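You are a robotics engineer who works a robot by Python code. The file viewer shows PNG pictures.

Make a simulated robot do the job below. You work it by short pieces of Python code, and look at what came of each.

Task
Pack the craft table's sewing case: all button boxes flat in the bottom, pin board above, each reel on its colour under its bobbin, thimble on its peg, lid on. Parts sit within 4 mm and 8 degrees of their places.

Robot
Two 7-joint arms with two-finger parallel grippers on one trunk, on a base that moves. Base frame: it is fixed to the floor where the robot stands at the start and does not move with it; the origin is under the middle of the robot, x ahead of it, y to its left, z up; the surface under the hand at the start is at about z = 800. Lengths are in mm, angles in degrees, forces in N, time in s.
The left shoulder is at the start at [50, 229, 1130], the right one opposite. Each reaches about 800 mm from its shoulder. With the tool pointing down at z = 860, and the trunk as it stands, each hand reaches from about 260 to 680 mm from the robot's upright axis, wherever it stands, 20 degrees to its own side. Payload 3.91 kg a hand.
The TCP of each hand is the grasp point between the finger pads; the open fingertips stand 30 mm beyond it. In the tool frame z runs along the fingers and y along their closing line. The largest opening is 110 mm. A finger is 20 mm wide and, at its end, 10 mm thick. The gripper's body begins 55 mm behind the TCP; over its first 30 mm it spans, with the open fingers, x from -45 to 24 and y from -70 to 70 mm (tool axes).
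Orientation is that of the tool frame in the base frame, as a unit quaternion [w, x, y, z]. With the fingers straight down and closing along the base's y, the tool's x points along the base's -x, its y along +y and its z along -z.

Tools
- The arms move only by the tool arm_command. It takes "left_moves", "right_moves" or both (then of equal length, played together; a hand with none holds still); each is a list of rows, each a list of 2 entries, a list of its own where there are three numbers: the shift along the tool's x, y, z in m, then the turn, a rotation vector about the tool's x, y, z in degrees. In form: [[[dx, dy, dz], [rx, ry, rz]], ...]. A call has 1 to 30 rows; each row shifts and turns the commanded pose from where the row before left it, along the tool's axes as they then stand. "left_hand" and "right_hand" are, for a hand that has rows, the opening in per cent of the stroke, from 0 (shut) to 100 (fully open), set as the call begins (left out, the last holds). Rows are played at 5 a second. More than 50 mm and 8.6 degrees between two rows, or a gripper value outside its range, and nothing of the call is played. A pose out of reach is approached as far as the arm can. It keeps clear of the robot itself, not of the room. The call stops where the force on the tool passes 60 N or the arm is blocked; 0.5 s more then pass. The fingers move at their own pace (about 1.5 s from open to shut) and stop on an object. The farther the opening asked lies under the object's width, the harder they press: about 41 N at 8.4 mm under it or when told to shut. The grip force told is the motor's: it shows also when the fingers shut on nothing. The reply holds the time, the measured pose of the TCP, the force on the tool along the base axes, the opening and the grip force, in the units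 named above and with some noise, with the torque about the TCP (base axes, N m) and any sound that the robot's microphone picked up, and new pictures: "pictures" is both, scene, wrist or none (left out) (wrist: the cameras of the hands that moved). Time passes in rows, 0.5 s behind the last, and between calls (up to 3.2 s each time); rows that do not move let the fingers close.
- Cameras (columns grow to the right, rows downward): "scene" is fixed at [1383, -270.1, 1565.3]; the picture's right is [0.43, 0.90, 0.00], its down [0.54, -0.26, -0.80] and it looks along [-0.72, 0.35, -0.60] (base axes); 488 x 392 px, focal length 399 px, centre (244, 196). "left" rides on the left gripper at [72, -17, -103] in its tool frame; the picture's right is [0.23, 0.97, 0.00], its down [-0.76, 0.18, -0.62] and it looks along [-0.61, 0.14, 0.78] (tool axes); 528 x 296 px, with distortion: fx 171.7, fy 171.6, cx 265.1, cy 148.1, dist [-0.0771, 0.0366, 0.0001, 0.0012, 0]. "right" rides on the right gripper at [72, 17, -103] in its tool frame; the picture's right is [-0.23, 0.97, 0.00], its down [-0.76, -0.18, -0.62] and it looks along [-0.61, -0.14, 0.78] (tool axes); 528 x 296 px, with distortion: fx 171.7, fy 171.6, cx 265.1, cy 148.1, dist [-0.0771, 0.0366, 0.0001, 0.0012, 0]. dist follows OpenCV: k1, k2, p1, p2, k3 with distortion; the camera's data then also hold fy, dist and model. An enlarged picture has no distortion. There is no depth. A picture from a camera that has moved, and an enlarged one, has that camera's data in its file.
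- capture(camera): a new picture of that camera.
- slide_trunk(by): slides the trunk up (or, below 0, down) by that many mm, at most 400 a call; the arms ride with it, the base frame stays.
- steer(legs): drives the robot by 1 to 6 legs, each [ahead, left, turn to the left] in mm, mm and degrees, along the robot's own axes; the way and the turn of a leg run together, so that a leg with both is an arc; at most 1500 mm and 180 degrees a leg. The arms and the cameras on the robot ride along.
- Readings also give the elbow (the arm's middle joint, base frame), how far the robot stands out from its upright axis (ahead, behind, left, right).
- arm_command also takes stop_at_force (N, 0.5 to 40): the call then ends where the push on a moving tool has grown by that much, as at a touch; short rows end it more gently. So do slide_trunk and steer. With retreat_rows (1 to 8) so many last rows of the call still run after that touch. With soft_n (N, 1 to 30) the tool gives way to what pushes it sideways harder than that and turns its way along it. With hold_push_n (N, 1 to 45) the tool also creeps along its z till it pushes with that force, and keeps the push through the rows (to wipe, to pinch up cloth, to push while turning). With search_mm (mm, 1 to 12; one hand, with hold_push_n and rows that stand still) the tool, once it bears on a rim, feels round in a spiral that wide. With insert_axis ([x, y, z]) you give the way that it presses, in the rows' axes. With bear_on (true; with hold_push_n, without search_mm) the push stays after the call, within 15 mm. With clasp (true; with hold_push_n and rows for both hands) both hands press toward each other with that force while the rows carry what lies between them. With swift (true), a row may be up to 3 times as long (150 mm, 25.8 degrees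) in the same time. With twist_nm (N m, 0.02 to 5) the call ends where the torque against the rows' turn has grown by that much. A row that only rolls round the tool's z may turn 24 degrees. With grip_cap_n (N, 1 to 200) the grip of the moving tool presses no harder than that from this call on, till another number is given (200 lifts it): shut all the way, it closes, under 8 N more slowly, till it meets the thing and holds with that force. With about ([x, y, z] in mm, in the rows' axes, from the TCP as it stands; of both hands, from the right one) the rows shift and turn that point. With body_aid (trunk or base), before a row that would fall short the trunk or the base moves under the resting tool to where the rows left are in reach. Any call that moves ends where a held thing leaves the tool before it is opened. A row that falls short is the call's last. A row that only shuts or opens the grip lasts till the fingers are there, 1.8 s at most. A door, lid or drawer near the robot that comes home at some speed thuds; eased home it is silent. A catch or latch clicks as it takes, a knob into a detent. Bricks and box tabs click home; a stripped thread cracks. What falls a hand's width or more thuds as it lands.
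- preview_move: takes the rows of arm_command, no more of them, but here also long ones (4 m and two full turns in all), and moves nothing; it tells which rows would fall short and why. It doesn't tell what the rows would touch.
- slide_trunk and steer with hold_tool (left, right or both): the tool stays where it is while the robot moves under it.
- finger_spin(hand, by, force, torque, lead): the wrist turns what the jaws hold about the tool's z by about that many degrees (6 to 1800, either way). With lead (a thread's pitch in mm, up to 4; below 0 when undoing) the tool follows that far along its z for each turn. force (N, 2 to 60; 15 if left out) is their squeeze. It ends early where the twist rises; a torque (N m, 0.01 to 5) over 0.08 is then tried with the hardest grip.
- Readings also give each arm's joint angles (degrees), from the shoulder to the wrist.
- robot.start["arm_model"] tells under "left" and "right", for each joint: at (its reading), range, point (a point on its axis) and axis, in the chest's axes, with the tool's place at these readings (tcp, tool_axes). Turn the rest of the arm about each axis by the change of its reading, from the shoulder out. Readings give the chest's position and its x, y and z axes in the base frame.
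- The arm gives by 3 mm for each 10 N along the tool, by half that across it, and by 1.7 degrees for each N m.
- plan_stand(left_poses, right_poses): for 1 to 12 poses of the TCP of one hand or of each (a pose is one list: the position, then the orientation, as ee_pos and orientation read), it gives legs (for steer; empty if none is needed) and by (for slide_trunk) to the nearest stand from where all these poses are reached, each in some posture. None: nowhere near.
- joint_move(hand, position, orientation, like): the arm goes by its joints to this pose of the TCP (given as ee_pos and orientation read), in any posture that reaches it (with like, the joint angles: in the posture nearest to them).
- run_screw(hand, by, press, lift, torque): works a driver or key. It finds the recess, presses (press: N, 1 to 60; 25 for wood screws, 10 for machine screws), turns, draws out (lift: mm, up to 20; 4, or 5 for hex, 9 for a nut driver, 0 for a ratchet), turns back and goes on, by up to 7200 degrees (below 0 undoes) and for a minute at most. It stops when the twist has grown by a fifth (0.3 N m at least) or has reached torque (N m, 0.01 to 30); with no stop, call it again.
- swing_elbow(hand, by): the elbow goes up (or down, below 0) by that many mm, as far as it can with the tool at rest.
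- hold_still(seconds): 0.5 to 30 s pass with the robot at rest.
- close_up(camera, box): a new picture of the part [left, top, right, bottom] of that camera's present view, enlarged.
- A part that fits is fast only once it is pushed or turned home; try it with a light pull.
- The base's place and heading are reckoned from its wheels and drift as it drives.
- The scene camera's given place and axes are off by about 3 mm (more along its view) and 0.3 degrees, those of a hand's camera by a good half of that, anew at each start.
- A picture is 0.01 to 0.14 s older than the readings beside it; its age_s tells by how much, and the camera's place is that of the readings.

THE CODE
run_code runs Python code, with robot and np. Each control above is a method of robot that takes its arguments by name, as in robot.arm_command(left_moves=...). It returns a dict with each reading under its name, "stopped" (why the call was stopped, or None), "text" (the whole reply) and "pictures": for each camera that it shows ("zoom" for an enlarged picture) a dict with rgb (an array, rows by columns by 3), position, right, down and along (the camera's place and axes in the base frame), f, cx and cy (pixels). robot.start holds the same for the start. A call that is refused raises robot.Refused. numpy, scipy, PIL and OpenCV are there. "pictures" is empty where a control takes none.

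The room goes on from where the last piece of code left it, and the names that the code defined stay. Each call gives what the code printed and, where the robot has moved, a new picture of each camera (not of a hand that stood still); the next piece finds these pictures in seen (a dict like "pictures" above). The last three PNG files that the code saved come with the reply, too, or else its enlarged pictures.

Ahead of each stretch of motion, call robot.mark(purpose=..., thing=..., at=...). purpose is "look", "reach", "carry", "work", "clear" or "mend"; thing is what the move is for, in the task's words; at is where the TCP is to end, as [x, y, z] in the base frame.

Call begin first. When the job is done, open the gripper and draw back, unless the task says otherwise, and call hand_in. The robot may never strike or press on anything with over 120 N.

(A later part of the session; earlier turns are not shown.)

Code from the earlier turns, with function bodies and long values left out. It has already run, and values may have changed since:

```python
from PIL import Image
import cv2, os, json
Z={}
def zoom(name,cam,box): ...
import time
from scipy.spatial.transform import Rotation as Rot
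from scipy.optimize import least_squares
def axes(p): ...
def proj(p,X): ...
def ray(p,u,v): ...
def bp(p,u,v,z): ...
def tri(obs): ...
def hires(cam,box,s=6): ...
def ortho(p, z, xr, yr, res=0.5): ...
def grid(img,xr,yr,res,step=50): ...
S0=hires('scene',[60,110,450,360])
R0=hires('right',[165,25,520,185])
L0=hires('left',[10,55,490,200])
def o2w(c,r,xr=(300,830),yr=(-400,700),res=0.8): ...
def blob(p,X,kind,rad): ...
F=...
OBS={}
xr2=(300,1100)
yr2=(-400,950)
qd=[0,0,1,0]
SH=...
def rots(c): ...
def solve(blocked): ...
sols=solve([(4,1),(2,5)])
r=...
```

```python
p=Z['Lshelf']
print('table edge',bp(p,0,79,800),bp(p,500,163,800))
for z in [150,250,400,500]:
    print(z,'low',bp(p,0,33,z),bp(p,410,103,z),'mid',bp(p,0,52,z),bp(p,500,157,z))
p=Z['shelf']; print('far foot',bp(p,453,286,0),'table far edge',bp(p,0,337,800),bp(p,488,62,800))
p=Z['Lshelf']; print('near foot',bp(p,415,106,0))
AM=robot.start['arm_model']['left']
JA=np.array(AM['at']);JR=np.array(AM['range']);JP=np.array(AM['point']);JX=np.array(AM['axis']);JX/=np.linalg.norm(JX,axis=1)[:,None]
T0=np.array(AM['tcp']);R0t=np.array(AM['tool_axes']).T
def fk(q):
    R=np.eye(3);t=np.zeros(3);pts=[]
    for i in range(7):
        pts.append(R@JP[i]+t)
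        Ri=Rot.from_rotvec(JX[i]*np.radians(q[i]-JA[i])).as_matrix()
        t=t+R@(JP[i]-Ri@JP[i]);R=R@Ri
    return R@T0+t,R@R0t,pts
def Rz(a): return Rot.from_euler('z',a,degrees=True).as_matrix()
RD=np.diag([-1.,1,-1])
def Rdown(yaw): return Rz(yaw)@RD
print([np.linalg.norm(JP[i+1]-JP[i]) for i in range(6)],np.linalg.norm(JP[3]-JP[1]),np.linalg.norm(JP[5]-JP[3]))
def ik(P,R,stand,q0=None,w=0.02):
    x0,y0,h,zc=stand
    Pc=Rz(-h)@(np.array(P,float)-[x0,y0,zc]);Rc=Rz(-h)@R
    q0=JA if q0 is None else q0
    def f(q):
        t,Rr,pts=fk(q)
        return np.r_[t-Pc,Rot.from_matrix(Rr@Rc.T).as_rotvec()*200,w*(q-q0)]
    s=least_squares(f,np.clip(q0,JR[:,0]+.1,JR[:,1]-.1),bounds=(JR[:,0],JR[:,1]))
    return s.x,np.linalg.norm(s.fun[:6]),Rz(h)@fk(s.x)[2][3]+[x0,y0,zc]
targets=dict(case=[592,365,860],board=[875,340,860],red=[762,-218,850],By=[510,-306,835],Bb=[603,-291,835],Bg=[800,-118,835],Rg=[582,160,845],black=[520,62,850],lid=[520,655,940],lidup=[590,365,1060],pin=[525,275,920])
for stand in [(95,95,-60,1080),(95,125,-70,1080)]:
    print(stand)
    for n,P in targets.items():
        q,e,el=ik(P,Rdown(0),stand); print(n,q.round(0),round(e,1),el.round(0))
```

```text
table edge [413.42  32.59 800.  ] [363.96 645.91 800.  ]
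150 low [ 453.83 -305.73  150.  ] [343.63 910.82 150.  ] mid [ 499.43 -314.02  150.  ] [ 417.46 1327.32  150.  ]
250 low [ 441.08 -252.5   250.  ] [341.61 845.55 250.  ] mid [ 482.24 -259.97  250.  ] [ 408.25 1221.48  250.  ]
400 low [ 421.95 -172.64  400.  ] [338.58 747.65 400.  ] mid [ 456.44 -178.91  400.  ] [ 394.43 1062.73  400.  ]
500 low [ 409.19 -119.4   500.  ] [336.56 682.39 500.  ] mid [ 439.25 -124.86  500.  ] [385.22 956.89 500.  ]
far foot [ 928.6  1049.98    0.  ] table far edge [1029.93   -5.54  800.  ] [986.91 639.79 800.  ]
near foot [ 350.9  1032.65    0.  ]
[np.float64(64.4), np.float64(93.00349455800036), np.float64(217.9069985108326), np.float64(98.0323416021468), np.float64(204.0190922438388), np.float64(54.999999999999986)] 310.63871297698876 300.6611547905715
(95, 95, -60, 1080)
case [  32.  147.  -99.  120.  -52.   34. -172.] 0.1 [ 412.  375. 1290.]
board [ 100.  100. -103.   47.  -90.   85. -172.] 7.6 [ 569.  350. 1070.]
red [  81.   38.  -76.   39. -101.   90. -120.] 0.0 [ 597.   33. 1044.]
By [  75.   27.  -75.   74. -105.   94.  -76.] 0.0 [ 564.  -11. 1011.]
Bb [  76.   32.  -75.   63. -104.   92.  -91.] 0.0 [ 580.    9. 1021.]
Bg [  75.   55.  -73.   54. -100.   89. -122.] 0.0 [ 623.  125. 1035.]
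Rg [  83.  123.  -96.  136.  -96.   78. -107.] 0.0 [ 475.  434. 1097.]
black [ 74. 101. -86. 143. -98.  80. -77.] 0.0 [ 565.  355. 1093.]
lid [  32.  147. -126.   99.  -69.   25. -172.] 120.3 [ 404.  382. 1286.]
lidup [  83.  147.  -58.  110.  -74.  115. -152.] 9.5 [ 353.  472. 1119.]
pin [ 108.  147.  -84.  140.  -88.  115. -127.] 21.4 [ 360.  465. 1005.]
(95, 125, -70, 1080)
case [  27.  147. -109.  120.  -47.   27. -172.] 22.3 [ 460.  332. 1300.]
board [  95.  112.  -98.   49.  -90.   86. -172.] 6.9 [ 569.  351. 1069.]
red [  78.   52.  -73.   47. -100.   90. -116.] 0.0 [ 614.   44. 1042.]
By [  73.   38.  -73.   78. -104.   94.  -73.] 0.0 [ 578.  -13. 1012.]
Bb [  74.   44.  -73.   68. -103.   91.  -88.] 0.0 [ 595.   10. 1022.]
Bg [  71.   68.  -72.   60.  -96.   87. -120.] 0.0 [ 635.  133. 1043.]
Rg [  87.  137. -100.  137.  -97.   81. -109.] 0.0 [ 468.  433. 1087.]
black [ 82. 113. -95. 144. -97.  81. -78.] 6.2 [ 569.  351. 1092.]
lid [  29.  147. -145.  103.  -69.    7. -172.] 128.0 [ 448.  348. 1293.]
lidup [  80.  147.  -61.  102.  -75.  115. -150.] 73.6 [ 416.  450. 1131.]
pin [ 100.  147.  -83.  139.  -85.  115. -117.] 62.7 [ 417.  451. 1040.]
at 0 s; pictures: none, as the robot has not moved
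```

```python
class Arm:
    def __init__(s,AM):
        s.JA=np.array(AM['at']);s.JR=np.array(AM['range']);s.JP=np.array(AM['point']);s.JX=np.array(AM['axis']);s.JX/=np.linalg.norm(s.JX,axis=1)[:,None]
        s.T0=np.array(AM['tcp']);s.R0=np.array(AM['tool_axes']).T
    def fkb(s,Q):
        N=len(Q);R=np.tile(np.eye(3),(N,1,1));t=np.zeros((N,3));pts=[];axs=[]
        for i in range(7):
            pts.append(R@s.JP[i]+t);axs.append(R@s.JX[i])
            Ri=Rot.from_rotvec(s.JX[i][None]*np.radians(Q[:,i]-s.JA[i])[:,None]).as_matrix()
            t=t+np.einsum('nij,nj->ni',R,s.JP[i]-Ri@s.JP[i]);R=R@Ri
        return R@s.T0+t,R@s.R0,np.stack(pts,1),np.stack(axs,1)
    def ikb(s,Pc,elb_dz=-20,it=60):
        # tool down, yaw free; returns q, error, yaw at J7=0
        N=len(Pc);Q=np.tile(s.JA,(N,1));Q[:,6]=0
        for k in range(it):
            t,R,pts,ax=s.fkb(Q);z=R[:,:,2]
            Jp=np.cross(ax,t[:,None]-pts).transpose(0,2,1);Jz=np.cross(ax,z[:,None]).transpose(0,2,1)*200
            Je=np.cross(ax,pts[:,3][:,None]-pts)[:,:,2];Je[:,3:]=0
            we=0.05
            e=np.concatenate([Pc-t,(np.array([0,0,-1.])-z)*200,we*((pts[:,5,2]/2+elb_dz-pts[:,3,2]))[:,None]],1)
            J=np.concatenate([Jp,Jz,we*Je[:,None]],1)[:,:,:6]
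            dq=np.linalg.solve(J.transpose(0,2,1)@J+np.eye(6)*30,(J.transpose(0,2,1)@e[...,None]))[...,0]
            dq=np.degrees(dq);dq/=np.maximum(1,np.abs(dq).max(1)/15)[:,None];Q[:,:6]+=dq
        t,R,pts,ax=s.fkb(Q)
        return Q,np.linalg.norm(e[:,:6],axis=1),np.degrees(np.arctan2(-R[:,1,0],-R[:,0,0])),pts
AL=Arm(robot.start['arm_model']['left']);AR=Arm(robot.start['arm_model']['right'])
PH=dict(
boxes=[(762,-218,862),(762,-218,930),(582,-195,862),(690,-95,862),(566,-85,862),(520,62,862),(650,45,862),(738,70,862),(540,425,865),(560,275,865),(640,315,865),(670,385,865),(540,425,930),(560,275,930)],
board=[(875,340,860),(875,340,930),(592,365,890),(592,365,940)],
small=[(510,-306,835),(495,-250,835),(603,-291,835),(651,-227,835),(800,-118,835),(800,-118,900),(521,-151,850),(582,160,850),(780,-57,850),(785,45,850),(538,275,880),(525,450,880),(538,275,950),(525,450,950),(640,410,890)],
lid=[(520,655,940),(520,655,1050),(592,365,1050),(592,365,945)])
def score(A,stands,pts):
    st=np.array(stands,float);P=np.array(pts,float)
    c,s_=np.cos(np.radians(st[:,2]))[:,None],np.sin(np.radians(st[:,2]))[:,None]
    dx=P[None,:,0]-st[:,0:1];dy=P[None,:,1]-st[:,1:2]
    Pc=np.stack([c*dx+s_*dy,-s_*dx+c*dy,P[None,:,2]-st[:,3:4]],-1)
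    Q,e,yaw,pp=A.ikb(Pc.reshape(-1,3))
    lo=A.JR[:6,0].copy();lo[3]=22
    m=np.minimum(Q[:,:6]-lo,A.JR[:6,1]-Q[:,:6]).min(1); m[e>2]=-e[e>2]-20
    return m.reshape(len(st),-1),Q.reshape(len(st),-1,7),yaw.reshape(len(st),-1)+st[:,2:3]
t0=time.time();RES={}
for nm,A,sg in [('L',AL,-1),('R',AR,1)]:
    stands=[(105-0.077*(y-0)+0,y,sg*h,zc) for y in range(-200,500,35) for h in [0,15,25,35,45,55,65,80] for zc in [1090]]
    for ph,pts in PH.items():
        m,Q,yaw=score(A,stands,pts);RES[nm,ph]=m.min(1)
    for combo in [('boxes',),('board',),('small',),('lid',),('boxes','small'),('board','small'),('boxes','board'),('small','lid'),('board','lid'),('boxes','board','small')]:
        mm=np.min([RES[nm,c] for c in combo],0);o=np.argsort(-mm)[:3]
        print(nm,combo,[(tuple(np.round(stands[i][:3]).astype(int).tolist()),round(float(mm[i]),1)) for i in o])
print(time.time()-t0)
```

```text
L ('boxes',) [((120, -200, -15), 15.1), ((118, -165, -15), 9.4), ((112, -95, -25), 8.8)]
L ('board',) [((91, 185, -45), 16.6), ((93, 150, -45), 16.6), ((69, 465, -80), 15.8)]
L ('small',) [((115, -130, -25), 16.3), ((118, -165, -25), 16.2), ((120, -200, -15), 16.1)]
L ('lid',) [((83, 290, -35), 7.6), ((85, 255, -35), 7.6), ((75, 395, -45), 7.6)]
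L ('boxes', 'small') [((120, -200, -15), 15.1), ((118, -165, -25), 8.1), ((118, -165, -15), 7.2)]
L ('board', 'small') [((99, 80, -45), -4.2), ((102, 45, -45), -5.6), ((104, 10, -45), -6.2)]
L ('boxes', 'board') [((102, 45, -45), -2.3), ((104, 10, -45), -6.0), ((99, 80, -55), -15.4)]
L ('small', 'lid') [((107, -25, -35), 5.7), ((104, 10, -35), -3.1), ((99, 80, -45), -4.2)]
L ('board', 'lid') [((102, 45, -45), 4.4), ((99, 80, -45), 1.1), ((96, 115, -45), -1.2)]
L ('boxes', 'board', 'small') [((102, 45, -45), -5.6), ((104, 10, -45), -6.2), ((99, 80, -55), -18.7)]
R ('boxes',) [((88, 220, 25), 13.9), ((91, 185, 25), 10.7), ((96, 115, 35), 10.1)]
R ('board',) [((91, 185, 80), 17.6), ((93, 150, 80), 17.6), ((88, 220, 65), 17.6)]
R ('small',) [((96, 115, 35), 6.6), ((85, 255, 35), 6.4), ((93, 150, 35), 5.3)]
R ('lid',) [((69, 465, 65), 7.8), ((72, 430, 65), 7.6), ((69, 465, 55), 7.6)]
R ('boxes', 'small') [((96, 115, 35), 6.6), ((88, 220, 35), 5.3), ((85, 255, 35), -0.4)]
R ('board', 'small') [((83, 290, 55), -15.8), ((85, 255, 55), -17.5), ((88, 220, 55), -20.3)]
R ('boxes', 'board') [((88, 220, 55), -6.5), ((85, 255, 55), -7.7), ((93, 150, 65), -19.4)]
R ('small', 'lid') [((83, 290, 35), 0.6), ((85, 255, 45), -8.1), ((83, 290, 45), -11.0)]
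R ('board', 'lid') [((69, 465, 55), 7.6), ((75, 395, 65), 7.5), ((80, 325, 80), 7.5)]
R ('boxes', 'board', 'small') [((85, 255, 55), -17.5), ((88, 220, 55), -20.3), ((85, 255, 65), -29.7)]
6.704635858535767
at 0 s; pictures: none, as the robot has not moved
```

```python
for x,y in [(810,650),(820,700),(830,675),(800,750),(780,800)]:
    r=robot.plan_stand(left_poses=[[x,y,860]+qd]); print(x,y,r['text'].replace('\n',' '))
pts=PH['boxes']+PH['small']+[(875-46,340-17,854),(875-46,340-17,925),(592-46,365-17,890)]
stands=[(x0,y,h,zc) for y in range(-140,20,15) for x0 in [108-0.08*(y+55)] for h in [-28,-32,-36,-40,-44] for zc in [1090,1130]]
m,Q,yaw=score(AL,stands,pts);mm=m.min(1)
for i in np.argsort(-mm)[:12]: print(np.round(stands[i]),mm[i].round(1),pts[int(m[i].argmin())])
st=(108,-55,-38,1130)
m,Q,yaw=score(AL,[st],pts+PH['lid'])
for p_,a,q,yw in zip(pts+PH['lid'],m[0],Q[0],yaw[0]): print(p_,a.round(1),q[:6].round(0),'yaw range',round(yw%360-172),round(yw%360+172))
```

```text
810 650 legs: [[75.0, 525.0, 0.0], [0.0, 0.0, -60.0]] by: -100.0
820 700 legs: [[75.0, 525.0, 0.0], [0.0, 0.0, -60.0]] by: -100.0
830 675 legs: [[75.0, 525.0, 0.0], [0.0, 0.0, -60.0]] by: -100.0
800 750 legs: [[75.0, 525.0, 0.0], [0.0, 0.0, -60.0]] by: -100.0
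780 800 legs: [[75.0, 525.0, 0.0], [0.0, 0.0, -60.0]] by: -100.0
[ 108.  -50.  -32. 1090.] 6.3 (520, 62, 862)
[ 106.  -35.  -36. 1130.] 6.2 (525, 450, 880)
[ 105.  -20.  -36. 1090.] 5.5 (520, 62, 862)
[ 109.  -65.  -32. 1090.] 5.5 (520, 62, 862)
[ 105.  -20.  -36. 1130.] 4.7 (762, -218, 862)
[ 106.  -35.  -36. 1090.] 4.4 (520, 62, 862)
[ 109.  -65.  -36. 1090.] 2.9 (520, 62, 862)
[ 110.  -80.  -36. 1130.] 2.6 (520, 62, 862)
[ 109.  -65.  -32. 1130.] 2.6 (829, 323, 854)
[ 110.  -80.  -36. 1090.] 2.4 (520, 62, 862)
[ 111.  -95.  -36. 1090.] 2.0 (520, 62, 862)
[ 106.  -35.  -32. 1090.] 1.7 (762, -218, 862)
(762, -218, 862) 26.4 [  77.   28.  -77.   48. -103.   87.] yaw range -50 294
(762, -218, 930) 21.5 [  84.   29.  -78.   51. -100.   94.] yaw range -51 293
(582, -195, 862) 27.9 [  75.   43.  -85.  101. -101.   87.] yaw range -88 256
(690, -95, 862) 27.9 [  70.   57.  -76.   92. -101.   87.] yaw range -64 280
(566, -85, 862) 24.0 [  67.   63.  -78.  120. -104.   87.] yaw range -86 258
(520, 62, 862) -4.2 [ 136.  104. -151.  140. -109.   88.] yaw range -72 272
(650, 45, 862) 27.8 [  20.   79.  -27.  112. -103.   87.] yaw range -57 287
(738, 70, 862) 27.9 [  42.   75.  -46.   91. -101.   87.] yaw range -41 303
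(540, 425, 865) 5.6 [ 103.  141. -103.  100. -101.   87.] yaw range 10 354
(560, 275, 865) 14.1 [ 105.  133. -110.  121. -103.   88.] yaw range -20 324
(640, 315, 865) 25.4 [ 110.  122. -112.  100. -101.   87.] yaw range -11 333
(670, 385, 865) 27.6 [ 113.  118. -112.   82. -100.   87.] yaw range 3 347
(540, 425, 930) 6.3 [ 96. 141. -92. 102. -94.  93.] yaw range 9 353
(560, 275, 930) 15.2 [ 97. 132. -95. 123. -94.  93.] yaw range -21 323
(510, -306, 835) 30.3 [  76.   20.  -90.   87. -103.   85.] yaw range -97 247
(495, -250, 835) 30.3 [  75.   30.  -91.  102. -104.   85.] yaw range -103 241
(603, -291, 835) 30.4 [  75.   24.  -86.   75. -102.   85.] yaw range -81 263
(651, -227, 835) 30.4 [  74.   35.  -83.   79. -103.   85.] yaw range -74 270
(800, -118, 835) 30.3 [  72.   40.  -74.   53. -103.   85.] yaw range -41 303
(800, -118, 900) 24.3 [  79.   43.  -77.   57. -100.   91.] yaw range -43 301
(521, -151, 850) 26.3 [  72.   49.  -87.  118. -105.   86.] yaw range -99 245
(582, 160, 850) 18.3 [ 116.  116. -127.  126. -107.   86.] yaw range -44 300
(780, -57, 850) 29.0 [  69.   54.  -73.   70. -101.   86.] yaw range -45 299
(785, 45, 850) 29.0 [  58.   67.  -61.   75. -101.   86.] yaw range -36 308
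(538, 275, 880) 10.2 [ 102.  137. -106.  126. -102.   89.] yaw range -20 324
(525, 450, 880) 3.6 [101. 143. -99.  98. -99.  89.] yaw range 15 359
(538, 275, 950) 11.4 [ 94. 136. -89. 127. -90.  95.] yaw range -21 323
(525, 450, 950) 4.3 [ 94. 143. -88.  99. -92.  95.] yaw range 14 358
(640, 410, 890) 23.9 [ 105.  123. -103.   86.  -98.   90.] yaw range 7 351
(829, 323, 854) 13.6 [  43.   73.  -32.   36. -107.   87.] yaw range 13 357
(829, 323, 925) 18.0 [  60.   79.  -48.   40. -103.   93.] yaw range 11 355
(546, 348, 890) 7.6 [ 101.  139. -101.  114.  -99.   90.] yaw range -6 338
(520, 655, 940) 0.3 [ 103.  116.  -72.   22. -119.   96.] yaw range 66 410
(520, 655, 1050) -24.0 [  64.  109.   -7.    5. -147.  102.] yaw range 74 418
(592, 365, 1050) 11.1 [ 81. 129. -68. 100. -82. 104.] yaw range -3 341
(592, 365, 945) 16.4 [ 95. 131. -90. 104. -92.  94.] yaw range -3 341
at 0 s; pictures: scene
```

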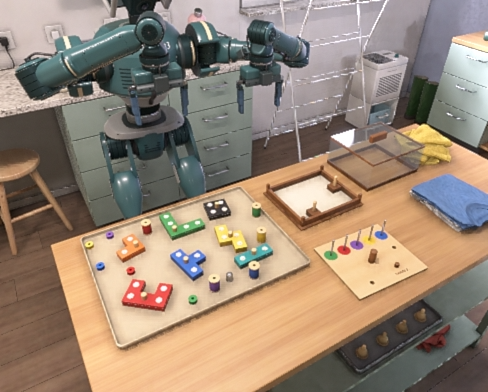

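```python
for x,y in [(750,700),(760,800),(740,850),(770,760),(750,900)]:
    r=robot.plan_stand(left_poses=[[x,y,860]+qd]); print(x,y,r['text'].replace('\n',' '))
def quat2R(q): return Rot.from_quat([q[1],q[2],q[3],q[0]]).as_matrix()
def R2quat(R): q=Rot.from_matrix(R).as_quat(); return [q[3],q[0],q[1],q[2]]
def rows_from(P0,R0_,poses):
    rows=[];P=np.array(P0,float);R=R0_
    for Pn,Rn in poses:
        rows.append([(R.T@(np.array(Pn)-P)/1000).tolist(),Rot.from_matrix(R.T@Rn).as_rotvec(degrees=True).tolist()]);P=np.array(Pn,float);R=Rn
    return rows
def hypo(st,seq):
    poses=[]
    for s in seq:
        P=np.array(s[:3],float);R=Rdown(s[3]) if len(s)==4 else Rdown(s[3])@Rot.from_euler('y',s[4],degrees=True).as_matrix()
        poses.append((Rz(-st[2])@(P-[st[0],st[1],0])+[0,0,1130-st[3]],Rz(-st[2])@R))
    return robot.preview_move(left_moves=rows_from(robot.start['left_ee_pos'],RD,poses))['text']
st=(107,-45,-34,1130)
print(hypo(st,[(566,-85,930,30),(566,-85,858,30),(566,-85,930,30),(670,385,930,30),(670,385,865,30),(670,385,930,30),(762,-218,930,160),(762,-218,858,160),(762,-218,930,160),(640,315,930,20),(640,315,865,20),(640,315,930,20)]))
print(hypo(st,[(520,62,930,60),(520,62,858,60),(520,62,930,60),(540,425,930,75),(540,425,865,75),(540,425,930,75),(510,-306,900,90),(510,-306,835,90),(510,-306,950,90),(525,450,950,90),(525,450,880,90),(525,450,950,90),(800,-118,930,90),(800,-118,835,90)]))
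print(hypo(st,[(600,300,950,30),(875,340,950,25,-15),(875,340,860,25,-15),(875,340,930,25,-15),(592,365,930,28,-15),(592,365,890,28,-15)]))
print(hypo(st,[(600,300,950,30),(875,340,950,25,15),(875,340,860,25,15),(875,340,930,25,15),(592,365,930,28,15),(592,365,890,28,15)]))
```

```text
750 700 legs: [[75.0, 450.0, 0.0], [0.0, 0.0, -60.0]] by: 0.0
760 800 legs: [[75.0, 525.0, 0.0], [0.0, 0.0, -60.0]] by: -100.0
740 850 legs: [[75.0, 525.0, 0.0], [0.0, 0.0, -30.0]] by: -100.0
770 760 legs: [[75.0, 525.0, 0.0], [0.0, 0.0, -60.0]] by: -100.0
750 900 legs: [[75.0, 525.0, 0.0], [0.0, 0.0, -30.0]] by: -100.0
every row is in reach
left hand would fall short: row 7, 8, 9, 10 (row 7: the arm would meet the other arm; short by 47.0 mm and 1.0 degrees; another posture of the arm reaches the last pose; with body_aid the robot looks for a place from which the rows are in reach)
every row is in reach
left hand would fall short: row 2, 3, 4, 5 (row 2: joint 7 at its end (1 is at the shoulder); short by 67.0 mm and 4.0 degrees; another posture of the arm reaches the last pose; with body_aid the robot looks for a place from which the rows are in reach)
at 0 s; pictures: scene
```

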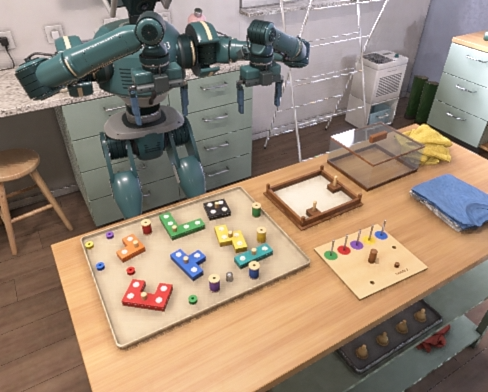

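```python
robot.mark(purpose='reach',thing='green button box',at=[578,-53,1074])
r=robot.steer(legs=[[117,-12,-34]])
print(r['text']); LAST=r
```

```text
t: 2.3
left_ee_pos: [575.5, -47.9, 1074.9]
left_orientation: [0.0, 0.289, 0.957, 0.0]
left_wrist_force: [0.3, -0.2, -0.2]
left_wrist_torque: [-0.04, 0.0, 0.03]
left_finger_gap: 110.1
left_finger_force: 0.0
left_joint angles: [88.6, 56.4, -62.0, 112.6, -79.7, 114.9, -121.7]
left_elbow: [565.1, 222.3, 1133.8]
right_ee_pos: [453.8, -340.4, 1132.6]
right_orientation: [0.0, 0.289, 0.957, 0.0]
right_wrist_force: [-0.1, 0.1, 0.5]
right_wrist_torque: [-0.02, 0.0, -0.04]
right_finger_gap: 110.1
right_finger_force: 0.0
right_joint angles: [104.0, 17.8, -73.5, 83.3, -78.3, 111.8, -110.3]
right_elbow: [219.7, -486.8, 1206.6]
trunk travel left (down, up): [-350.0, 153.0]
robot x, y, heading: [104.8, -43.3, -33.5]
stands out: [500.0, 295.0, 548.0, 373.0]
chest position: [103.4, -44.6, 1130.2]
chest axes: [[0.8328, -0.5536, 0.0], [0.5536, 0.8328, 0.0002], [-0.0001, -0.0002, 1.0]]
at 2 s; pictures: scene, right, left
```

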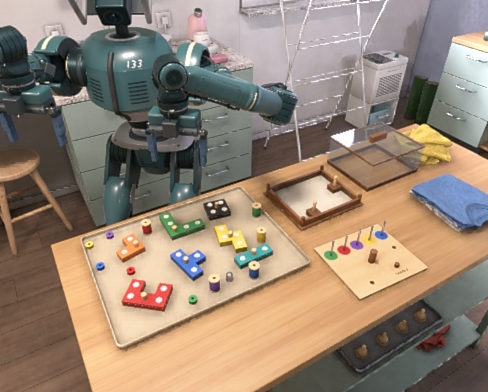

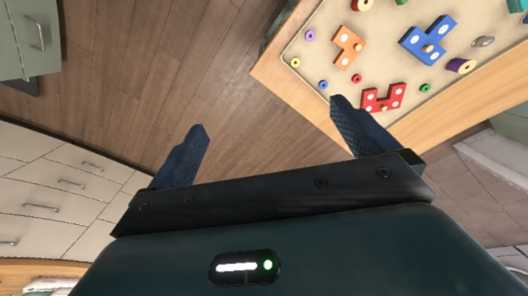

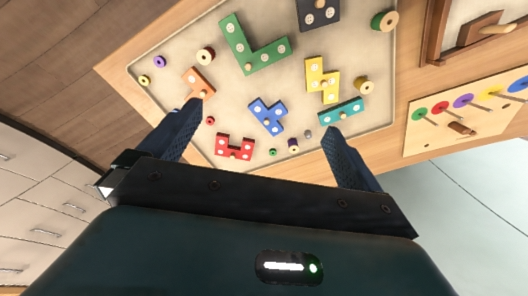

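```python
L1=hires('left',[115,0,528,190]); R1=hires('right',[275,0,528,125])
SG1=hires('scene',[135,50,215,185])
Image.fromarray(SG1['rgb']).save('sg.png')
xr=(420,980);yr=(-380,520)
grid(ortho(L1,820,xr,yr,0.7),xr,yr,0.7).save('oL.png')
Image.fromarray(L1['rgb']).resize((L1['rgb'].shape[1]//2,L1['rgb'].shape[0]//2),Image.LANCZOS).save('l1.png')
print(L1['rgb'].shape,{k:v for k,v in L1.items() if k!='rgb'}); print({k:v for k,v in SG1.items() if k!='rgb'})
```

```text
(1229, 2603, 3) {'position': array([ 505.1,  -22.8, 1176.4]), 'right': array([ 0.35,  0.94, -0.  ]), 'down': array([ 0.73, -0.27,  0.62]), 'along': array([ 0.58, -0.22, -0.78]), 'f': 1030.1999999999998, 'cx': 1005.0679316096745, 'cy': 927.8608426270135}
{'position': array([1383. , -270.1, 1565.3]), 'right': array([0.43, 0.9 , 0.  ]), 'down': array([ 0.54, -0.26, -0.8 ]), 'along': array([-0.72,  0.35, -0.6 ]), 'f': 2394.0, 'cx': 778.2802308078275, 'cy': 937.1394882087307}
at 2 s; pictures: sg.png, oL.png, l1.png
```

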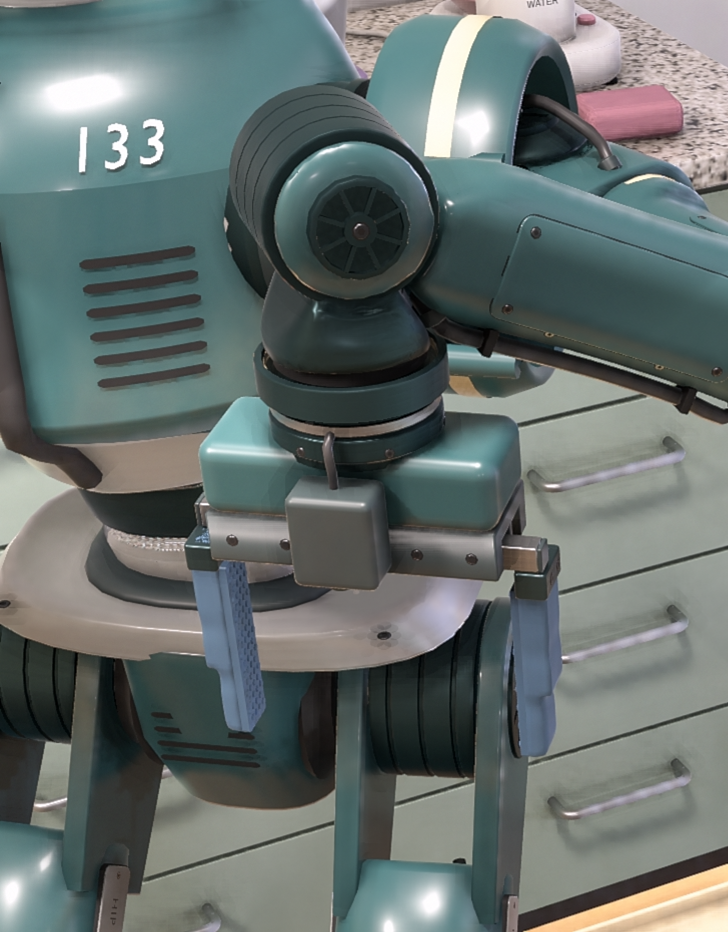

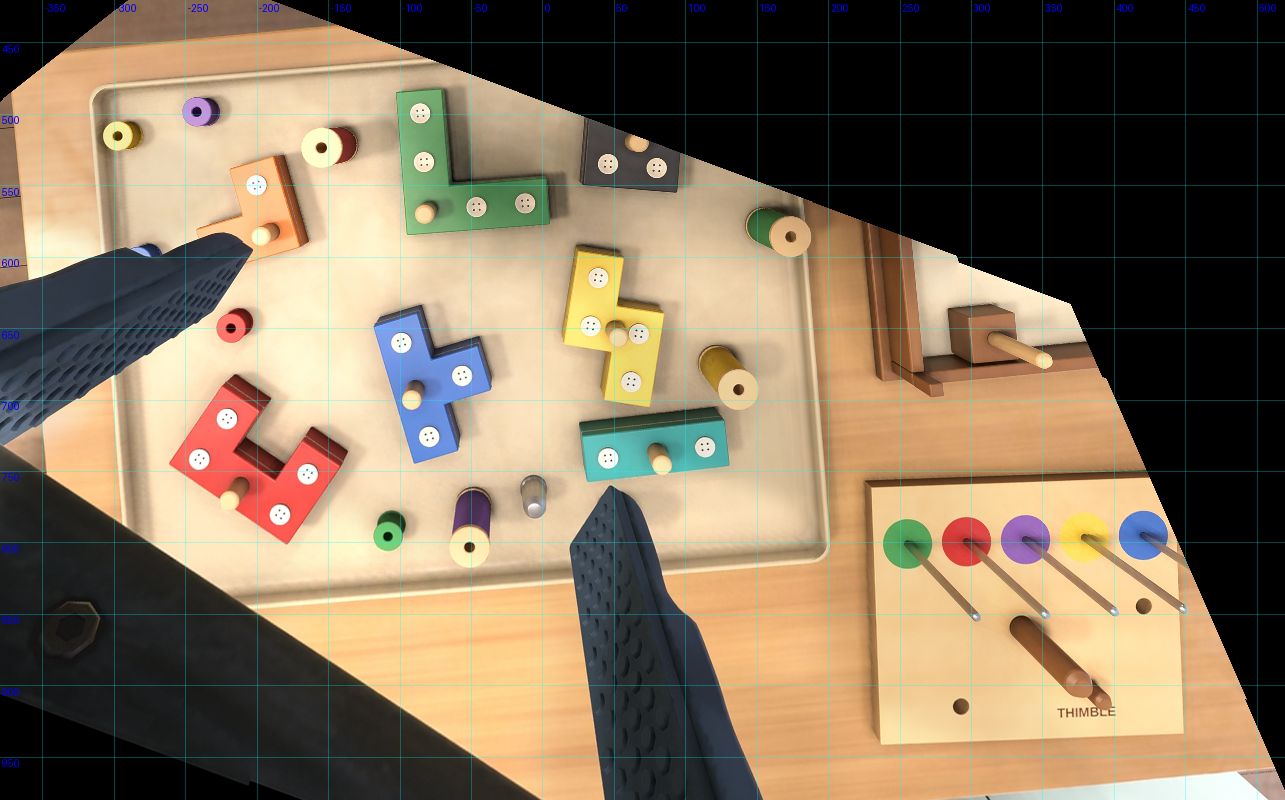

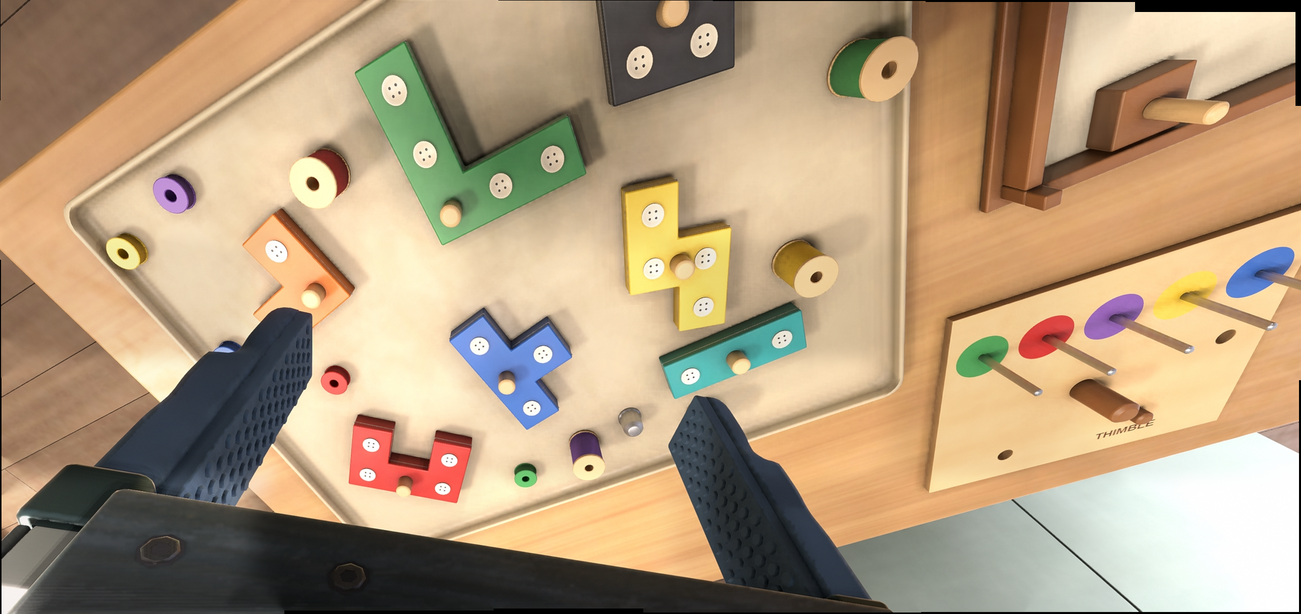

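```python
print(R1['position'],R0['position'],L1['position'],L0['position'])
print('cam dist',np.linalg.norm(R1['position']-L1['position']),np.linalg.norm(R0['position']-L0['position']))
def o1(c,r): return np.array([420+r*.7,-380+c*.7,820.])
FL1={'g1':(420,113),'g2':(424,162),'g3':(476,207),'g4':(525,203),'k3':(608,164),'k4':(657,168),'o1':(256,185),'y1':(598,278),'y2':(591,326),'y3':(639,334),'y4':(631,382),
'b1':(401,343),'b2':(462,376),'b3':(429,437),'t1':(608,458),'t2':(705,447),'r1':(227,419),'r2':(199,459),'r3':(280,514),'r4':(307,474),
'Rred':(321,147),'Rgreen':(791,237),'Ryellow':(738,390),'Rpurple':(469,547),'Byellow':(118,136),'Bpurple':(197,112),'Bred':(231,328),'Bgreen':(388,537)}
for n,q in FL1.items():
    kind=F[n][0]; uv,d=blob(L1,o1(*q),kind,10.5 if kind=='white' else 6.5); OBS[n].append((3,uv,d))
cams=[S0,R0,L0,L1,R1]
xr=(420,980);yr=(-380,520)
grid(ortho(R1,820,xr,yr,0.7),xr,yr,0.7).save('oR.png')
xr=(730,980);yr=(200,520)
grid(ortho(S0,806,xr,yr,0.3),xr,yr,0.3).save('oS.png')
```

```text
[ 402.2 -286.3 1237.1] [ 381.3  -35.4 1237.9] [ 505.1  -22.8 1176.4] [ 322.9  240.8 1176.6]
cam dist 289.3184231949289 288.8852540369619
at 2 s; pictures: oR.png, oS.png
```

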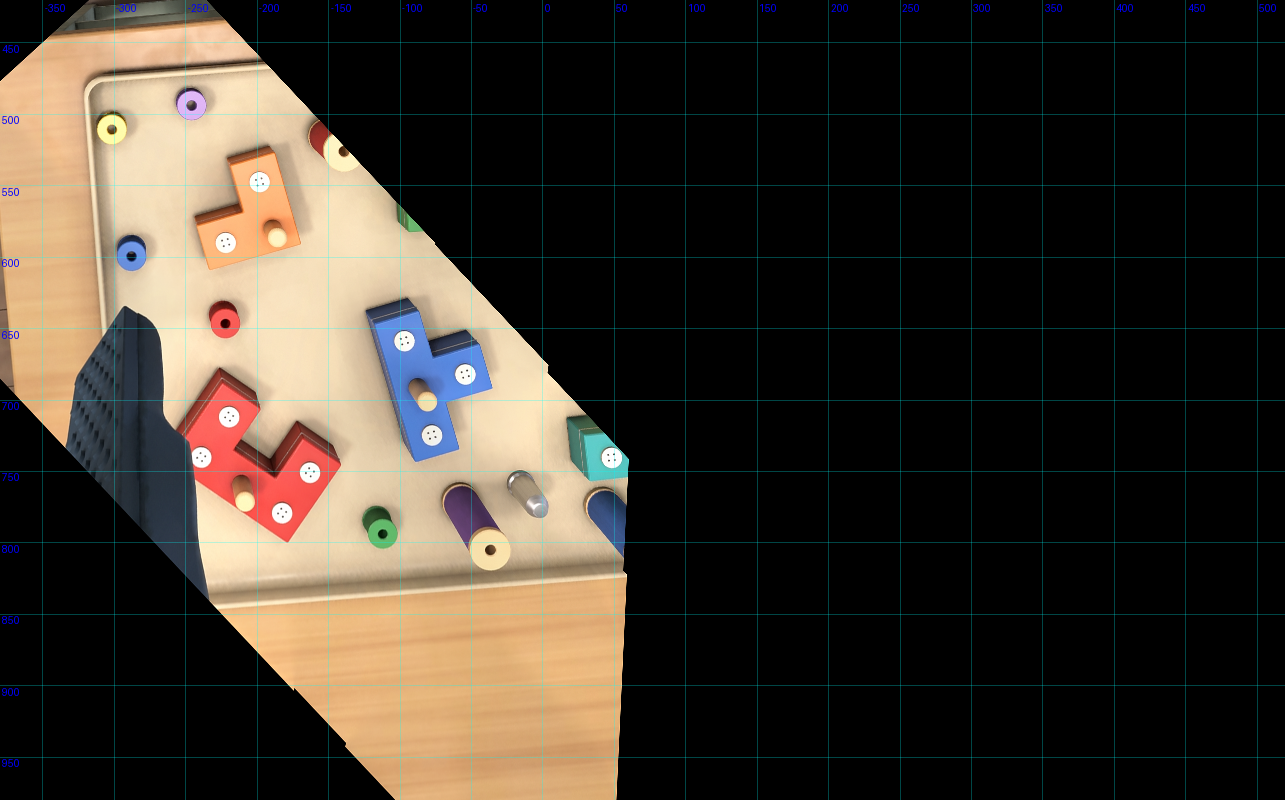

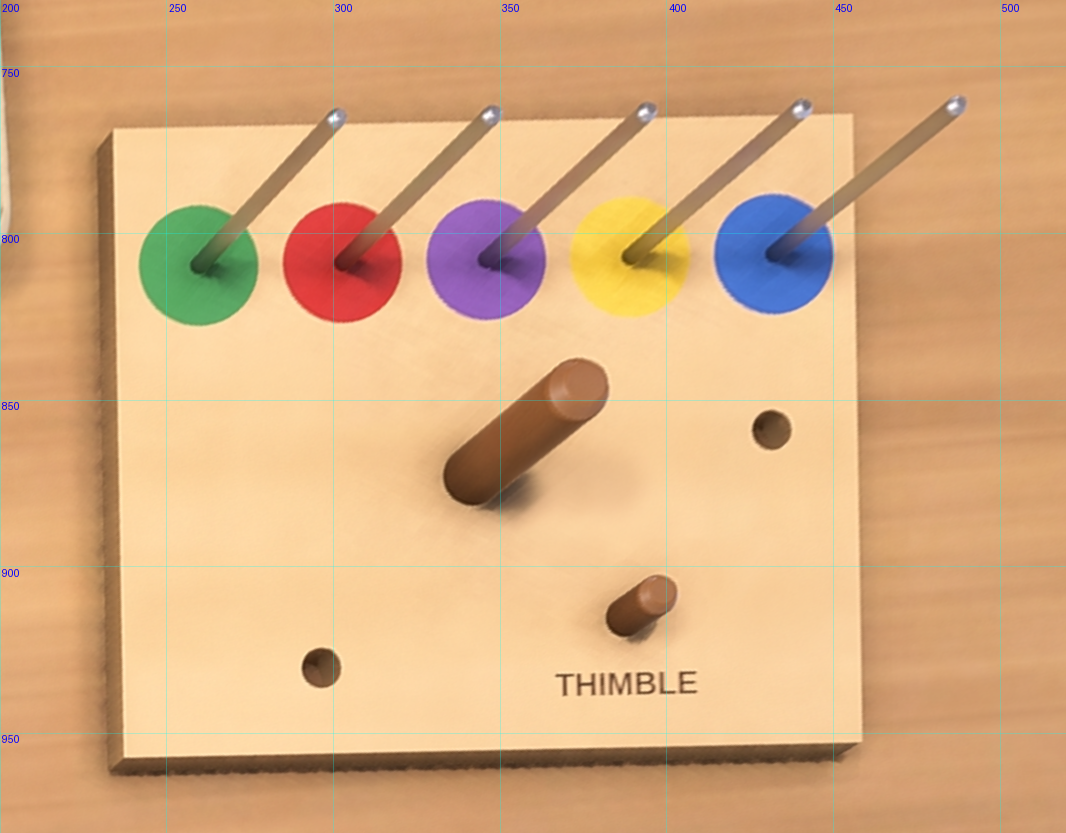

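```python
from scipy.ndimage import map_coordinates, gaussian_filter1d
def samp(p,uv):
    sh=uv.shape[:-1]; u=uv.reshape(-1,2)-.5
    return np.stack([map_coordinates(p['rgb'][...,k],[u[:,1],u[:,0]],order=1,mode='constant',output=np.float32) for k in range(3)],-1).reshape(*sh,3)
def circ(p,X,rad,sr=2.0,fixr=False,it=2,angs=None,thr=8):
    # fit a level circle at height X[2]; returns centre, radius, rms, share of inliers
    c=np.array(X[:2],float);z=X[2];r0=rad
    a=np.radians(np.arange(0,360,4.) if angs is None else angs);D=np.stack([np.cos(a),np.sin(a)],1)
    for k in range(it):
        s=np.linspace(-sr,sr,int(2*sr/0.05)+1)
        P=c+D[:,None]*(r0+s)[None,:,None];v=samp(p,proj(p,np.concatenate([P,np.full(P.shape[:2]+(1,),z)],-1)))
        g=np.linalg.norm(gaussian_filter1d(v,3,axis=1,order=1,mode='nearest'),axis=2)/0.05
        j=g.argmax(1);ok=(j>2)&(j<len(s)-3)&(g.max(1)>thr)&(v.sum(2).min(1)>0)
        if ok.sum()<10: return None
        E=P[np.arange(len(a)),j][ok]
        f=lambda x:np.linalg.norm(E-x[:2],axis=1)-(rad if fixr else x[2])
        x=np.r_[c,r0]
        for sc in (0.4,0.12): x=least_squares(f,x,loss='cauchy',f_scale=sc).x
        c=x[:2];r0=rad if fixr else x[2];res=f(x);sr=max(0.8,sr*0.5)
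    inl=np.abs(res)<0.3
    return np.r_[c,z],r0,float(np.sqrt((res[inl]**2).mean())) if inl.any() else 9,inl.sum()/len(a)
FR1={'o1':(259,182),'o2':(226,243),'b1':(404,341),'b2':(465,374),'b3':(432,435),'t1':(611,457),'r1':(229,417),'r3':(282,513),'r4':(310,472),'Rpurple':(490,550),'Byellow':(112,129),'Bpurple':(191,105),'Bblue':(131,256),'Bred':(225,323),'Bgreen':(382,534)}
for n,q in FR1.items():
    kind=F[n][0]; uv,d=blob(R1,o1(*q),kind,10.5 if kind=='white' else 6.5); OBS[n].append((4,uv,d))
# refine all with circle fits
OB2={}
for n,ob in OBS.items():
    OB2[n]=[]
    for i,uv,d in ob:
        z={'R':840,'B':814}.get(n[0],822); X=bp(cams[i],*uv,z); rad={'R':13.7,'B':10.2}.get(n[0],7)
        c=circ(cams[i],X,rad,1.5)
        if c and c[3]>0.4: OB2[n].append((i,proj(cams[i],c[0]))); 
        if n[0] in 'RB' or n in('g1','r1'): print(n,i,None if c is None else (np.round(c[0]-X,2),round(c[1],2),round(c[2],2),round(c[3],2)))
def o2(c,r): return np.array([730+r*.3,200+c*.3,806.])
for n,qs,ql,rad in [('Dgreen',(198,265),(907,544),17.5),('Dred',(342,262),(966,541),17.5),('Dpurple',(486,259),(1025,540),17.5),('Dyellow',(630,256),(1084,538),17.5),('Dblue',(773,253),(1143,535),17.5),('H1',(321,667),(961,706),5.7),('H2',(771,429),(1143,606),5.7)]:
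    OB2[n]=[]
    for i,X in [(0,o2(*qs)),(3,bp(L1,*proj(L1,o1(*ql)),806))]:
        c=circ(cams[i],X,rad,2); print(n,i,c); OB2[n].append((i,proj(cams[i],c[0])))
def adj(p,dt,dr,drift=None):
    # dt (mm), dr (deg) in the camera's own axes; drift = (x,y,deg) applied about the origin
    q=dict(p);A=axes(p).T;U,_,Vt=np.linalg.svd(A);A=U@Vt
    pos=p['position']+A@np.asarray(dt);A=A@Rot.from_rotvec(np.asarray(dr,float),degrees=True).as_matrix()
    if drift is not None: pos=Rz(drift[2])@pos+[drift[0],drift[1],0];A=Rz(drift[2])@A
    q['position']=pos;q['right'],q['down'],q['along']=A.T;return q
names=[n for n in OB2 if len(OB2[n])>=2]
grp=[0,1,2,2,1];ep=[2,0,0,1,1]
def camsof(x):
    m=x[:18].reshape(3,6);nz=x[18:48].reshape(5,6);dr=x[48:51]
    return [adj(cams[i],m[grp[i],:3]+nz[i,:3],m[grp[i],3:]+nz[i,3:],None if ep[i]==1 else dr) for i in range(5)]
def f(x):
    cs=camsof(x);P=x[52:].reshape(-1,3);res=[]
    for k,n in enumerate(names):
        for i,uv in OB2[n]: res+=list((proj(cs[i],P[k])-uv)/0.3)
        if n[0] in 'gkoybtr': res.append((P[k,2]-x[51])/0.1)
    m=x[:18].reshape(3,6);nz=x[18:48].reshape(5,6)
    return np.r_[res,m[0]/[3,3,5,.3,.3,.3],(m[1:]/[1.7,1.7,2.5,.17,.17,.17]).ravel(),(nz/[.4,.4,.4,.04,.04,.04]).ravel(),x[48:51]/[5,5,.7]]
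x0=np.r_[np.zeros(51),822,np.concatenate([tri([(cams[i],*uv) for i,uv in OB2[n]])[0] for n in names])]
s=least_squares(f,x0,loss='soft_l1');x=s.x
print('cost',s.cost,len(s.fun),'mounts',x[:18].reshape(3,6),'noise',x[18:48].reshape(5,6),'drift',x[48:52],sep='\n')
PT={n:x[52:].reshape(-1,3)[k] for k,n in enumerate(names)};CS=camsof(x)
for n in names: print(n,PT[n],[np.round(proj(CS[i],PT[n])-uv,1).tolist() for i,uv in OB2[n]])
for a,b in [('g1','g2'),('g3','g4'),('k1','k2'),('k3','k4'),('y1','y2'),('y2','y3'),('b1','b3'),('t1','t2'),('r2','r3'),('Dgreen','Dblue'),('H1','H2')]: print(a,b,np.linalg.norm(PT[a]-PT[b]).round(2))
```

```text
), 0.07, np.float64(1.0))
r1 4 (array([-0.02, -0.01,  0.  ]), np.float64(7.14), 0.07, np.float64(1.0))
Rred 0 (array([0.01, 0.08, 0.  ]), np.float64(13.72), 0.14, np.float64(0.81))
Rred 1 (array([-0.13, -0.05,  0.  ]), np.float64(13.53), 0.14, np.float64(0.83))
Rred 2 (array([0.02, 0.01, 0.  ]), np.float64(13.56), 0.08, np.float64(1.0))
Rred 3 (array([0.1 , 0.17, 0.  ]), np.float64(13.36), 0.15, np.float64(0.83))
Rgreen 0 (array([0.05, 0.1 , 0.  ]), np.float64(13.65), 0.15, np.float64(0.83))
Rgreen 1 (array([-0.1 ,  0.07,  0.  ]), np.float64(13.56), 0.08, np.float64(0.96))
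Rgreen 2 (array([-0.06, -0.06,  0.  ]), np.float64(13.39), 0.15, np.float64(0.83))
Rgreen 3 (array([-0.26, -0.46,  0.  ]), np.float64(13.84), 0.15, np.float64(0.82))
Byellow 0 (array([-0.05,  0.09,  0.  ]), np.float64(10.71), 0.13, np.float64(0.87))
Byellow 1 (array([-0.04, -0.01,  0.  ]), np.float64(10.57), 0.1, np.float64(0.89))
Byellow 3 (array([-0.03,  0.02,  0.  ]), np.float64(10.5), 0.08, np.float64(0.92))
Byellow 4 (array([-0.21, -0.07,  0.  ]), np.float64(10.42), 0.1, np.float64(1.0))
Bpurple 0 (array([0.06, 0.1 , 0.  ]), np.float64(10.68), 0.16, np.float64(0.88))
Bpurple 1 (array([0.01, 0.03, 0.  ]), np.float64(10.51), 0.13, np.float64(0.86))
Bpurple 3 (array([-0.06,  0.04,  0.  ]), np.float64(10.52), 0.05, np.float64(0.87))
Bpurple 4 (array([-0.09, -0.02,  0.  ]), np.float64(10.06), 0.08, np.float64(0.83))
Bred 0 (array([0.19, 0.04, 0.  ]), np.float64(10.55), 0.09, np.float64(0.97))
Bred 1 (array([-0.15,  0.13,  0.  ]), np.float64(10.51), 0.1, np.float64(0.97))
Bred 2 (array([-0.09,  0.12,  0.  ]), np.float64(10.51), 0.1, np.float64(0.92))
Bred 3 (array([-0.02,  0.07,  0.  ]), np.float64(10.47), 0.08, np.float64(0.96))
Bred 4 (array([-0.09,  0.09,  0.  ]), np.float64(10.52), 0.07, np.float64(0.98))
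Bblue 0 (array([0.18, 0.05, 0.  ]), np.float64(10.57), 0.11, np.float64(0.98))
Bblue 2 (array([-0.18, -0.02,  0.  ]), np.float64(10.66), 0.12, np.float64(0.78))
Bblue 4 (array([-0.05,  0.07,  0.  ]), np.float64(10.57), 0.08, np.float64(0.92))
Bgreen 0 (array([0.09, 0.07, 0.  ]), np.float64(10.59), 0.08, np.float64(0.97))
Bgreen 1 (array([-0.2 ,  0.09,  0.  ]), np.float64(10.52), 0.11, np.float64(0.87))
Bgreen 3 (array([-0.08,  0.11,  0.  ]), np.float64(10.49), 0.08, np.float64(0.97))
Bgreen 4 (array([-0.19,  0.07,  0.  ]), np.float64(10.52), 0.06, np.float64(0.96))
Ryellow 0 (array([0.09, 0.06, 0.  ]), np.float64(13.6), 0.1, np.float64(0.81))
Ryellow 3 (array([-0.  , -0.07,  0.  ]), np.float64(13.37), 0.11, np.float64(0.99))
Rpurple 0 (array([ 0.05, -0.01,  0.  ]), np.float64(13.53), 0.11, np.float64(0.98))
Rpurple 3 (array([-0.06,  0.04,  0.  ]), np.float64(13.43), 0.14, np.float64(0.96))
Rpurple 4 (array([-0.02,  0.04,  0.  ]), np.float64(13.58), 0.09, np.float64(0.91))
Rblue 0 (array([-0.07,  0.  ,  0.  ]), np.float64(13.65), 0.11, np.float64(0.91))
Dgreen 0 (array([809.66, 259.67, 806.  ]), np.float64(18.011422768989718), 0.10116078507650189, np.float64(0.9555555555555556))
Dgreen 3 (array([812.4 , 266.26, 806.  ]), np.float64(17.956414313504283), 0.08639453711552508, np.float64(0.9666666666666667))
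Dred 0 (array([808.83, 302.76, 806.  ]), np.float64(17.95521315957704), 0.09034075504459396, np.float64(0.9555555555555556))
Dred 3 (array([810.78, 309.11, 806.  ]), np.float64(17.906457893625685), 0.07727790697181947, np.float64(0.9666666666666667))
Dpurple 0 (array([807.91, 345.9 , 806.  ]), np.float64(17.989847503424347), 0.09971497295750624, np.float64(0.9444444444444444))
Dpurple 3 (array([809.27, 352.05, 806.  ]), np.float64(17.894493559827055), 0.06860069209907613, np.float64(0.9666666666666667))
Dyellow 0 (array([807.14, 389.01, 806.  ]), np.float64(17.914931150171043), 0.11513087874019351, np.float64(0.9333333333333333))
Dyellow 3 (array([807.73, 394.9 , 806.  ]), np.float64(17.896708827065684), 0.07964121070373367, np.float64(0.9333333333333333))
Dblue 0 (array([806.19, 432.15, 806.  ]), np.float64(17.93324920152313), 0.09951996224117053, np.float64(0.9555555555555556))
Dblue 3 (array([806.15, 437.78, 806.  ]), np.float64(17.861803755495874), 0.06280783002903327, np.float64(0.9666666666666667))
H1 0 (array([930.39, 296.48, 806.  ]), np.float64(5.943096994226498), 0.08015308081366236, np.float64(1.0))
H1 3 (array([930.66, 305.14, 806.  ]), np.float64(5.887069558210221), 0.10139839595180225, np.float64(1.0))
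H2 0 (array([859.  , 431.56, 806.  ]), np.float64(5.905685642823876), 0.09525010982683921, np.float64(1.0))
H2 3 (array([857.67, 438.08, 806.  ]), np.float64(5.857076993922738), 0.08883603476011116, np.float64(1.0))
cost
22.9792400184727
342
mounts
[[ 1.29 -0.81 -0.85 -0.3   0.13 -0.29]
 [ 0.18  0.03  2.29  0.04  0.07  0.02]
 [-0.2  -0.42 -2.07  0.08 -0.09  0.16]]
noise
[[ 0.02 -0.01 -0.01 -0.    0.   -0.  ]
 [ 0.05  0.04  0.47 -0.01 -0.   -0.  ]
 [ 0.03 -0.4  -0.04 -0.   -0.06 -0.01]
 [-0.04  0.34 -0.    0.01  0.04  0.02]
 [-0.04 -0.04 -0.35  0.01  0.01  0.  ]]
drift
[ -1.21  -0.75   0.52 822.34]
g1 [497.49 -84.76 822.35] [[0.0, 0.0], [-0.1, -0.1], [-0.0, 0.0], [0.1, -0.0]]
g2 [531.51 -82.28 822.35] [[0.1, 0.0], [-0.1, 0.1], [0.0, -0.1], [0.0, -0.0]]
g3 [563.02 -45.72 822.35] [[0.1, -0.0], [-0.1, 0.1], [0.1, -0.0], [-0.1, -0.0]]
g4 [560.54 -11.7  822.35] [[0.0, -0.1], [-0.1, 0.1], [0.2, 0.0], [-0.1, -0.0]]
k1 [499.33  49.13 822.35] [[0.1, 0.0], [-0.0, 0.0], [0.0, -0.0]]
k2 [502.19  83.13 822.34] [[0.0, -0.0], [-0.0, 0.0]]
k3 [533.29  46.29 822.33] [[0.0, -0.1], [0.0, -0.1], [-0.0, 0.1]]
k4 [536.18  80.29 822.34] [[0.1, -0.0], [0.1, -0.0], [-0.1, 0.0]]
o1 [ 547.29 -199.14  822.35] [[0.1, 0.2], [0.2, -0.1], [-0.2, 0.1], [0.1, -0.0], [-0.1, -0.0]]
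o2 [ 589.42 -222.61  822.35] [[-0.0, 0.1], [0.1, -0.1], [-0.1, 0.0], [-0.0, -0.0]]
y1 [612.89  39.19 822.35] [[0.1, 0.0], [0.1, -0.1], [-0.1, 0.1]]
y2 [646.56  33.75 822.34] [[0.1, -0.0], [0.0, -0.0], [-0.1, 0.0]]
y3 [652.01  67.44 822.34] [[0.1, -0.0], [0.0, 0.0], [-0.1, -0.0]]
y4 [685.66  62.01 822.33] [[0.0, -0.1], [-0.0, 0.1], [-0.0, -0.0]]
b1 [657.73 -98.45 822.33] [[-0.0, 0.1], [0.0, -0.0], [-0.1, -0.1], [-0.0, 0.0], [0.1, 0.0]]
b2 [680.86 -56.1  822.33] [[-0.1, 0.0], [0.0, -0.1], [-0.0, 0.1], [0.0, -0.1]]
b3 [723.24 -79.23 822.34] [[0.0, 0.1], [-0.0, 0.0], [-0.1, -0.1], [0.0, 0.0]]
t1 [738.82  45.7  822.35] [[0.0, -0.0], [0.1, 0.0], [-0.1, 0.0], [-0.0, -0.0]]
t2 [731.31 113.55 822.32] [[0.0, -0.0], [-0.0, 0.1], [0.0, -0.0]]
r1 [ 710.32 -220.18  822.32] [[0.1, 0.1], [0.0, 0.1], [-0.2, -0.2], [0.1, 0.1], [0.0, -0.1]]
r2 [ 738.41 -239.53  822.32] [[0.0, 0.0], [-0.0, 0.1], [-0.1, -0.1], [0.1, -0.1]]
r3 [ 777.14 -183.39  822.34] [[-0.0, -0.0], [-0.1, -0.1], [-0.0, 0.1], [0.1, -0.1], [0.0, 0.1]]
r4 [ 749.03 -164.03  822.33] [[-0.0, -0.0], [-0.1, -0.2], [-0.0, 0.1], [0.1, 0.1], [0.0, -0.0]]
Rred [ 520.38 -146.92  840.76] [[0.0, 0.1], [0.2, 0.5], [0.1, 0.0], [-0.6, -0.2]]
Rgreen [580.23 163.64 840.66] [[-0.4, 0.1], [-0.2, -0.1], [-0.0, -0.1], [1.4, 0.1]]
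Byellow [ 512.82 -301.89  814.27] [[-0.0, 0.1], [-0.1, -0.0], [-0.0, -0.1], [0.2, 0.0]]
Bpurple [ 495.79 -245.53  814.32] [[-0.0, -0.0], [-0.0, -0.2], [0.1, 0.2], [-0.0, -0.1]]
Bred [ 650.18 -221.55  814.2 ] [[-0.1, -0.1], [0.1, 0.1], [0.1, -0.0], [0.1, -0.1], [-0.0, 0.1]]
Bblue [ 602.35 -288.03  814.37] [[-0.2, -0.5], [0.2, 0.2], [-0.3, 0.0]]
Bgreen [ 799.18 -110.05  814.16] [[-0.0, -0.0], [0.0, -0.1], [0.0, -0.0], [0.0, 0.1]]
Ryellow [681.5  128.74 840.66] [[-0.2, 0.1], [0.1, 0.0]]
Rpurple [784.97 -49.77 840.7 ] [[0.1, -0.1], [-0.0, 0.0], [-0.1, 0.0]]
Dgreen [812.85 267.47 806.19] [[-0.1, 0.1], [0.1, 0.0]]
Dred [811.45 310.59 806.14] [[-0.0, 0.0], [0.0, 0.0]]
Dpurple [810.04 353.7  806.23] [[0.0, -0.0], [-0.0, -0.0]]
Dyellow [808.71 396.87 806.19] [[0.0, -0.1], [-0.0, -0.0]]
Dblue [807.26 439.98 806.24] [[0.1, -0.1], [-0.0, -0.0]]
H1 [932.11 306.43 805.81] [[-0.1, 0.1], [0.1, 0.0]]
H2 [859.43 440.64 805.79] [[0.0, -0.0], [-0.0, -0.0]]
g1 g2 34.11
g3 g4 34.11
k1 k2 34.11
k3 k4 34.12
y1 y2 34.11
y2 y3 34.13
b1 b3 68.27
t1 t2 68.27
r2 r3 68.21
Dgreen Dblue 172.6
H1 H2 152.62
at 2 s; pictures: none, as the robot has not moved
```

```python
def crop(p,Xs,pad=20,k=1,name=None,lines=None,pts=None):
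    uv=proj(p,np.array(Xs,float));l,t=np.maximum(uv.min(0)-pad,0).astype(int);r,b=(uv.max(0)+pad).astype(int)
    im=p['rgb'][t:b,l:r];im=cv2.resize(im,None,fx=k,fy=k,interpolation=cv2.INTER_CUBIC).copy()
    for L in (lines or []):
        q=(proj(p,np.array(L,float))-[l,t])*k-.5
        cv2.polylines(im,[np.round(q*16).astype(np.int32)],False,(0,255,255),1,cv2.LINE_AA,4)
    for P in (pts if pts is not None else []):
        q=(proj(p,np.array(P,float))-[l,t])*k-.5; cv2.circle(im,tuple(np.round(q*16).astype(int).tolist()),24,(255,0,255),-1,cv2.LINE_AA,4)
    if name: Image.fromarray(im).save(name+'.png')
    return im,(l,t,k)
cb=[(x,y,z) for x in(480,700) for y in (235,495) for z in (800,850)]
for i,k in [(0,1.8),(1,1.5),(2,1.7)]: print(crop(CS[i],cb,10,k,'c%d'%i)[1])
```

```text
(np.int64(1251), np.int64(338), 1.8)
(np.int64(1364), np.int64(0), 1.5)
(np.int64(1404), np.int64(318), 1.7)
at 2 s; pictures: c0.png, c1.png, c2.png
```

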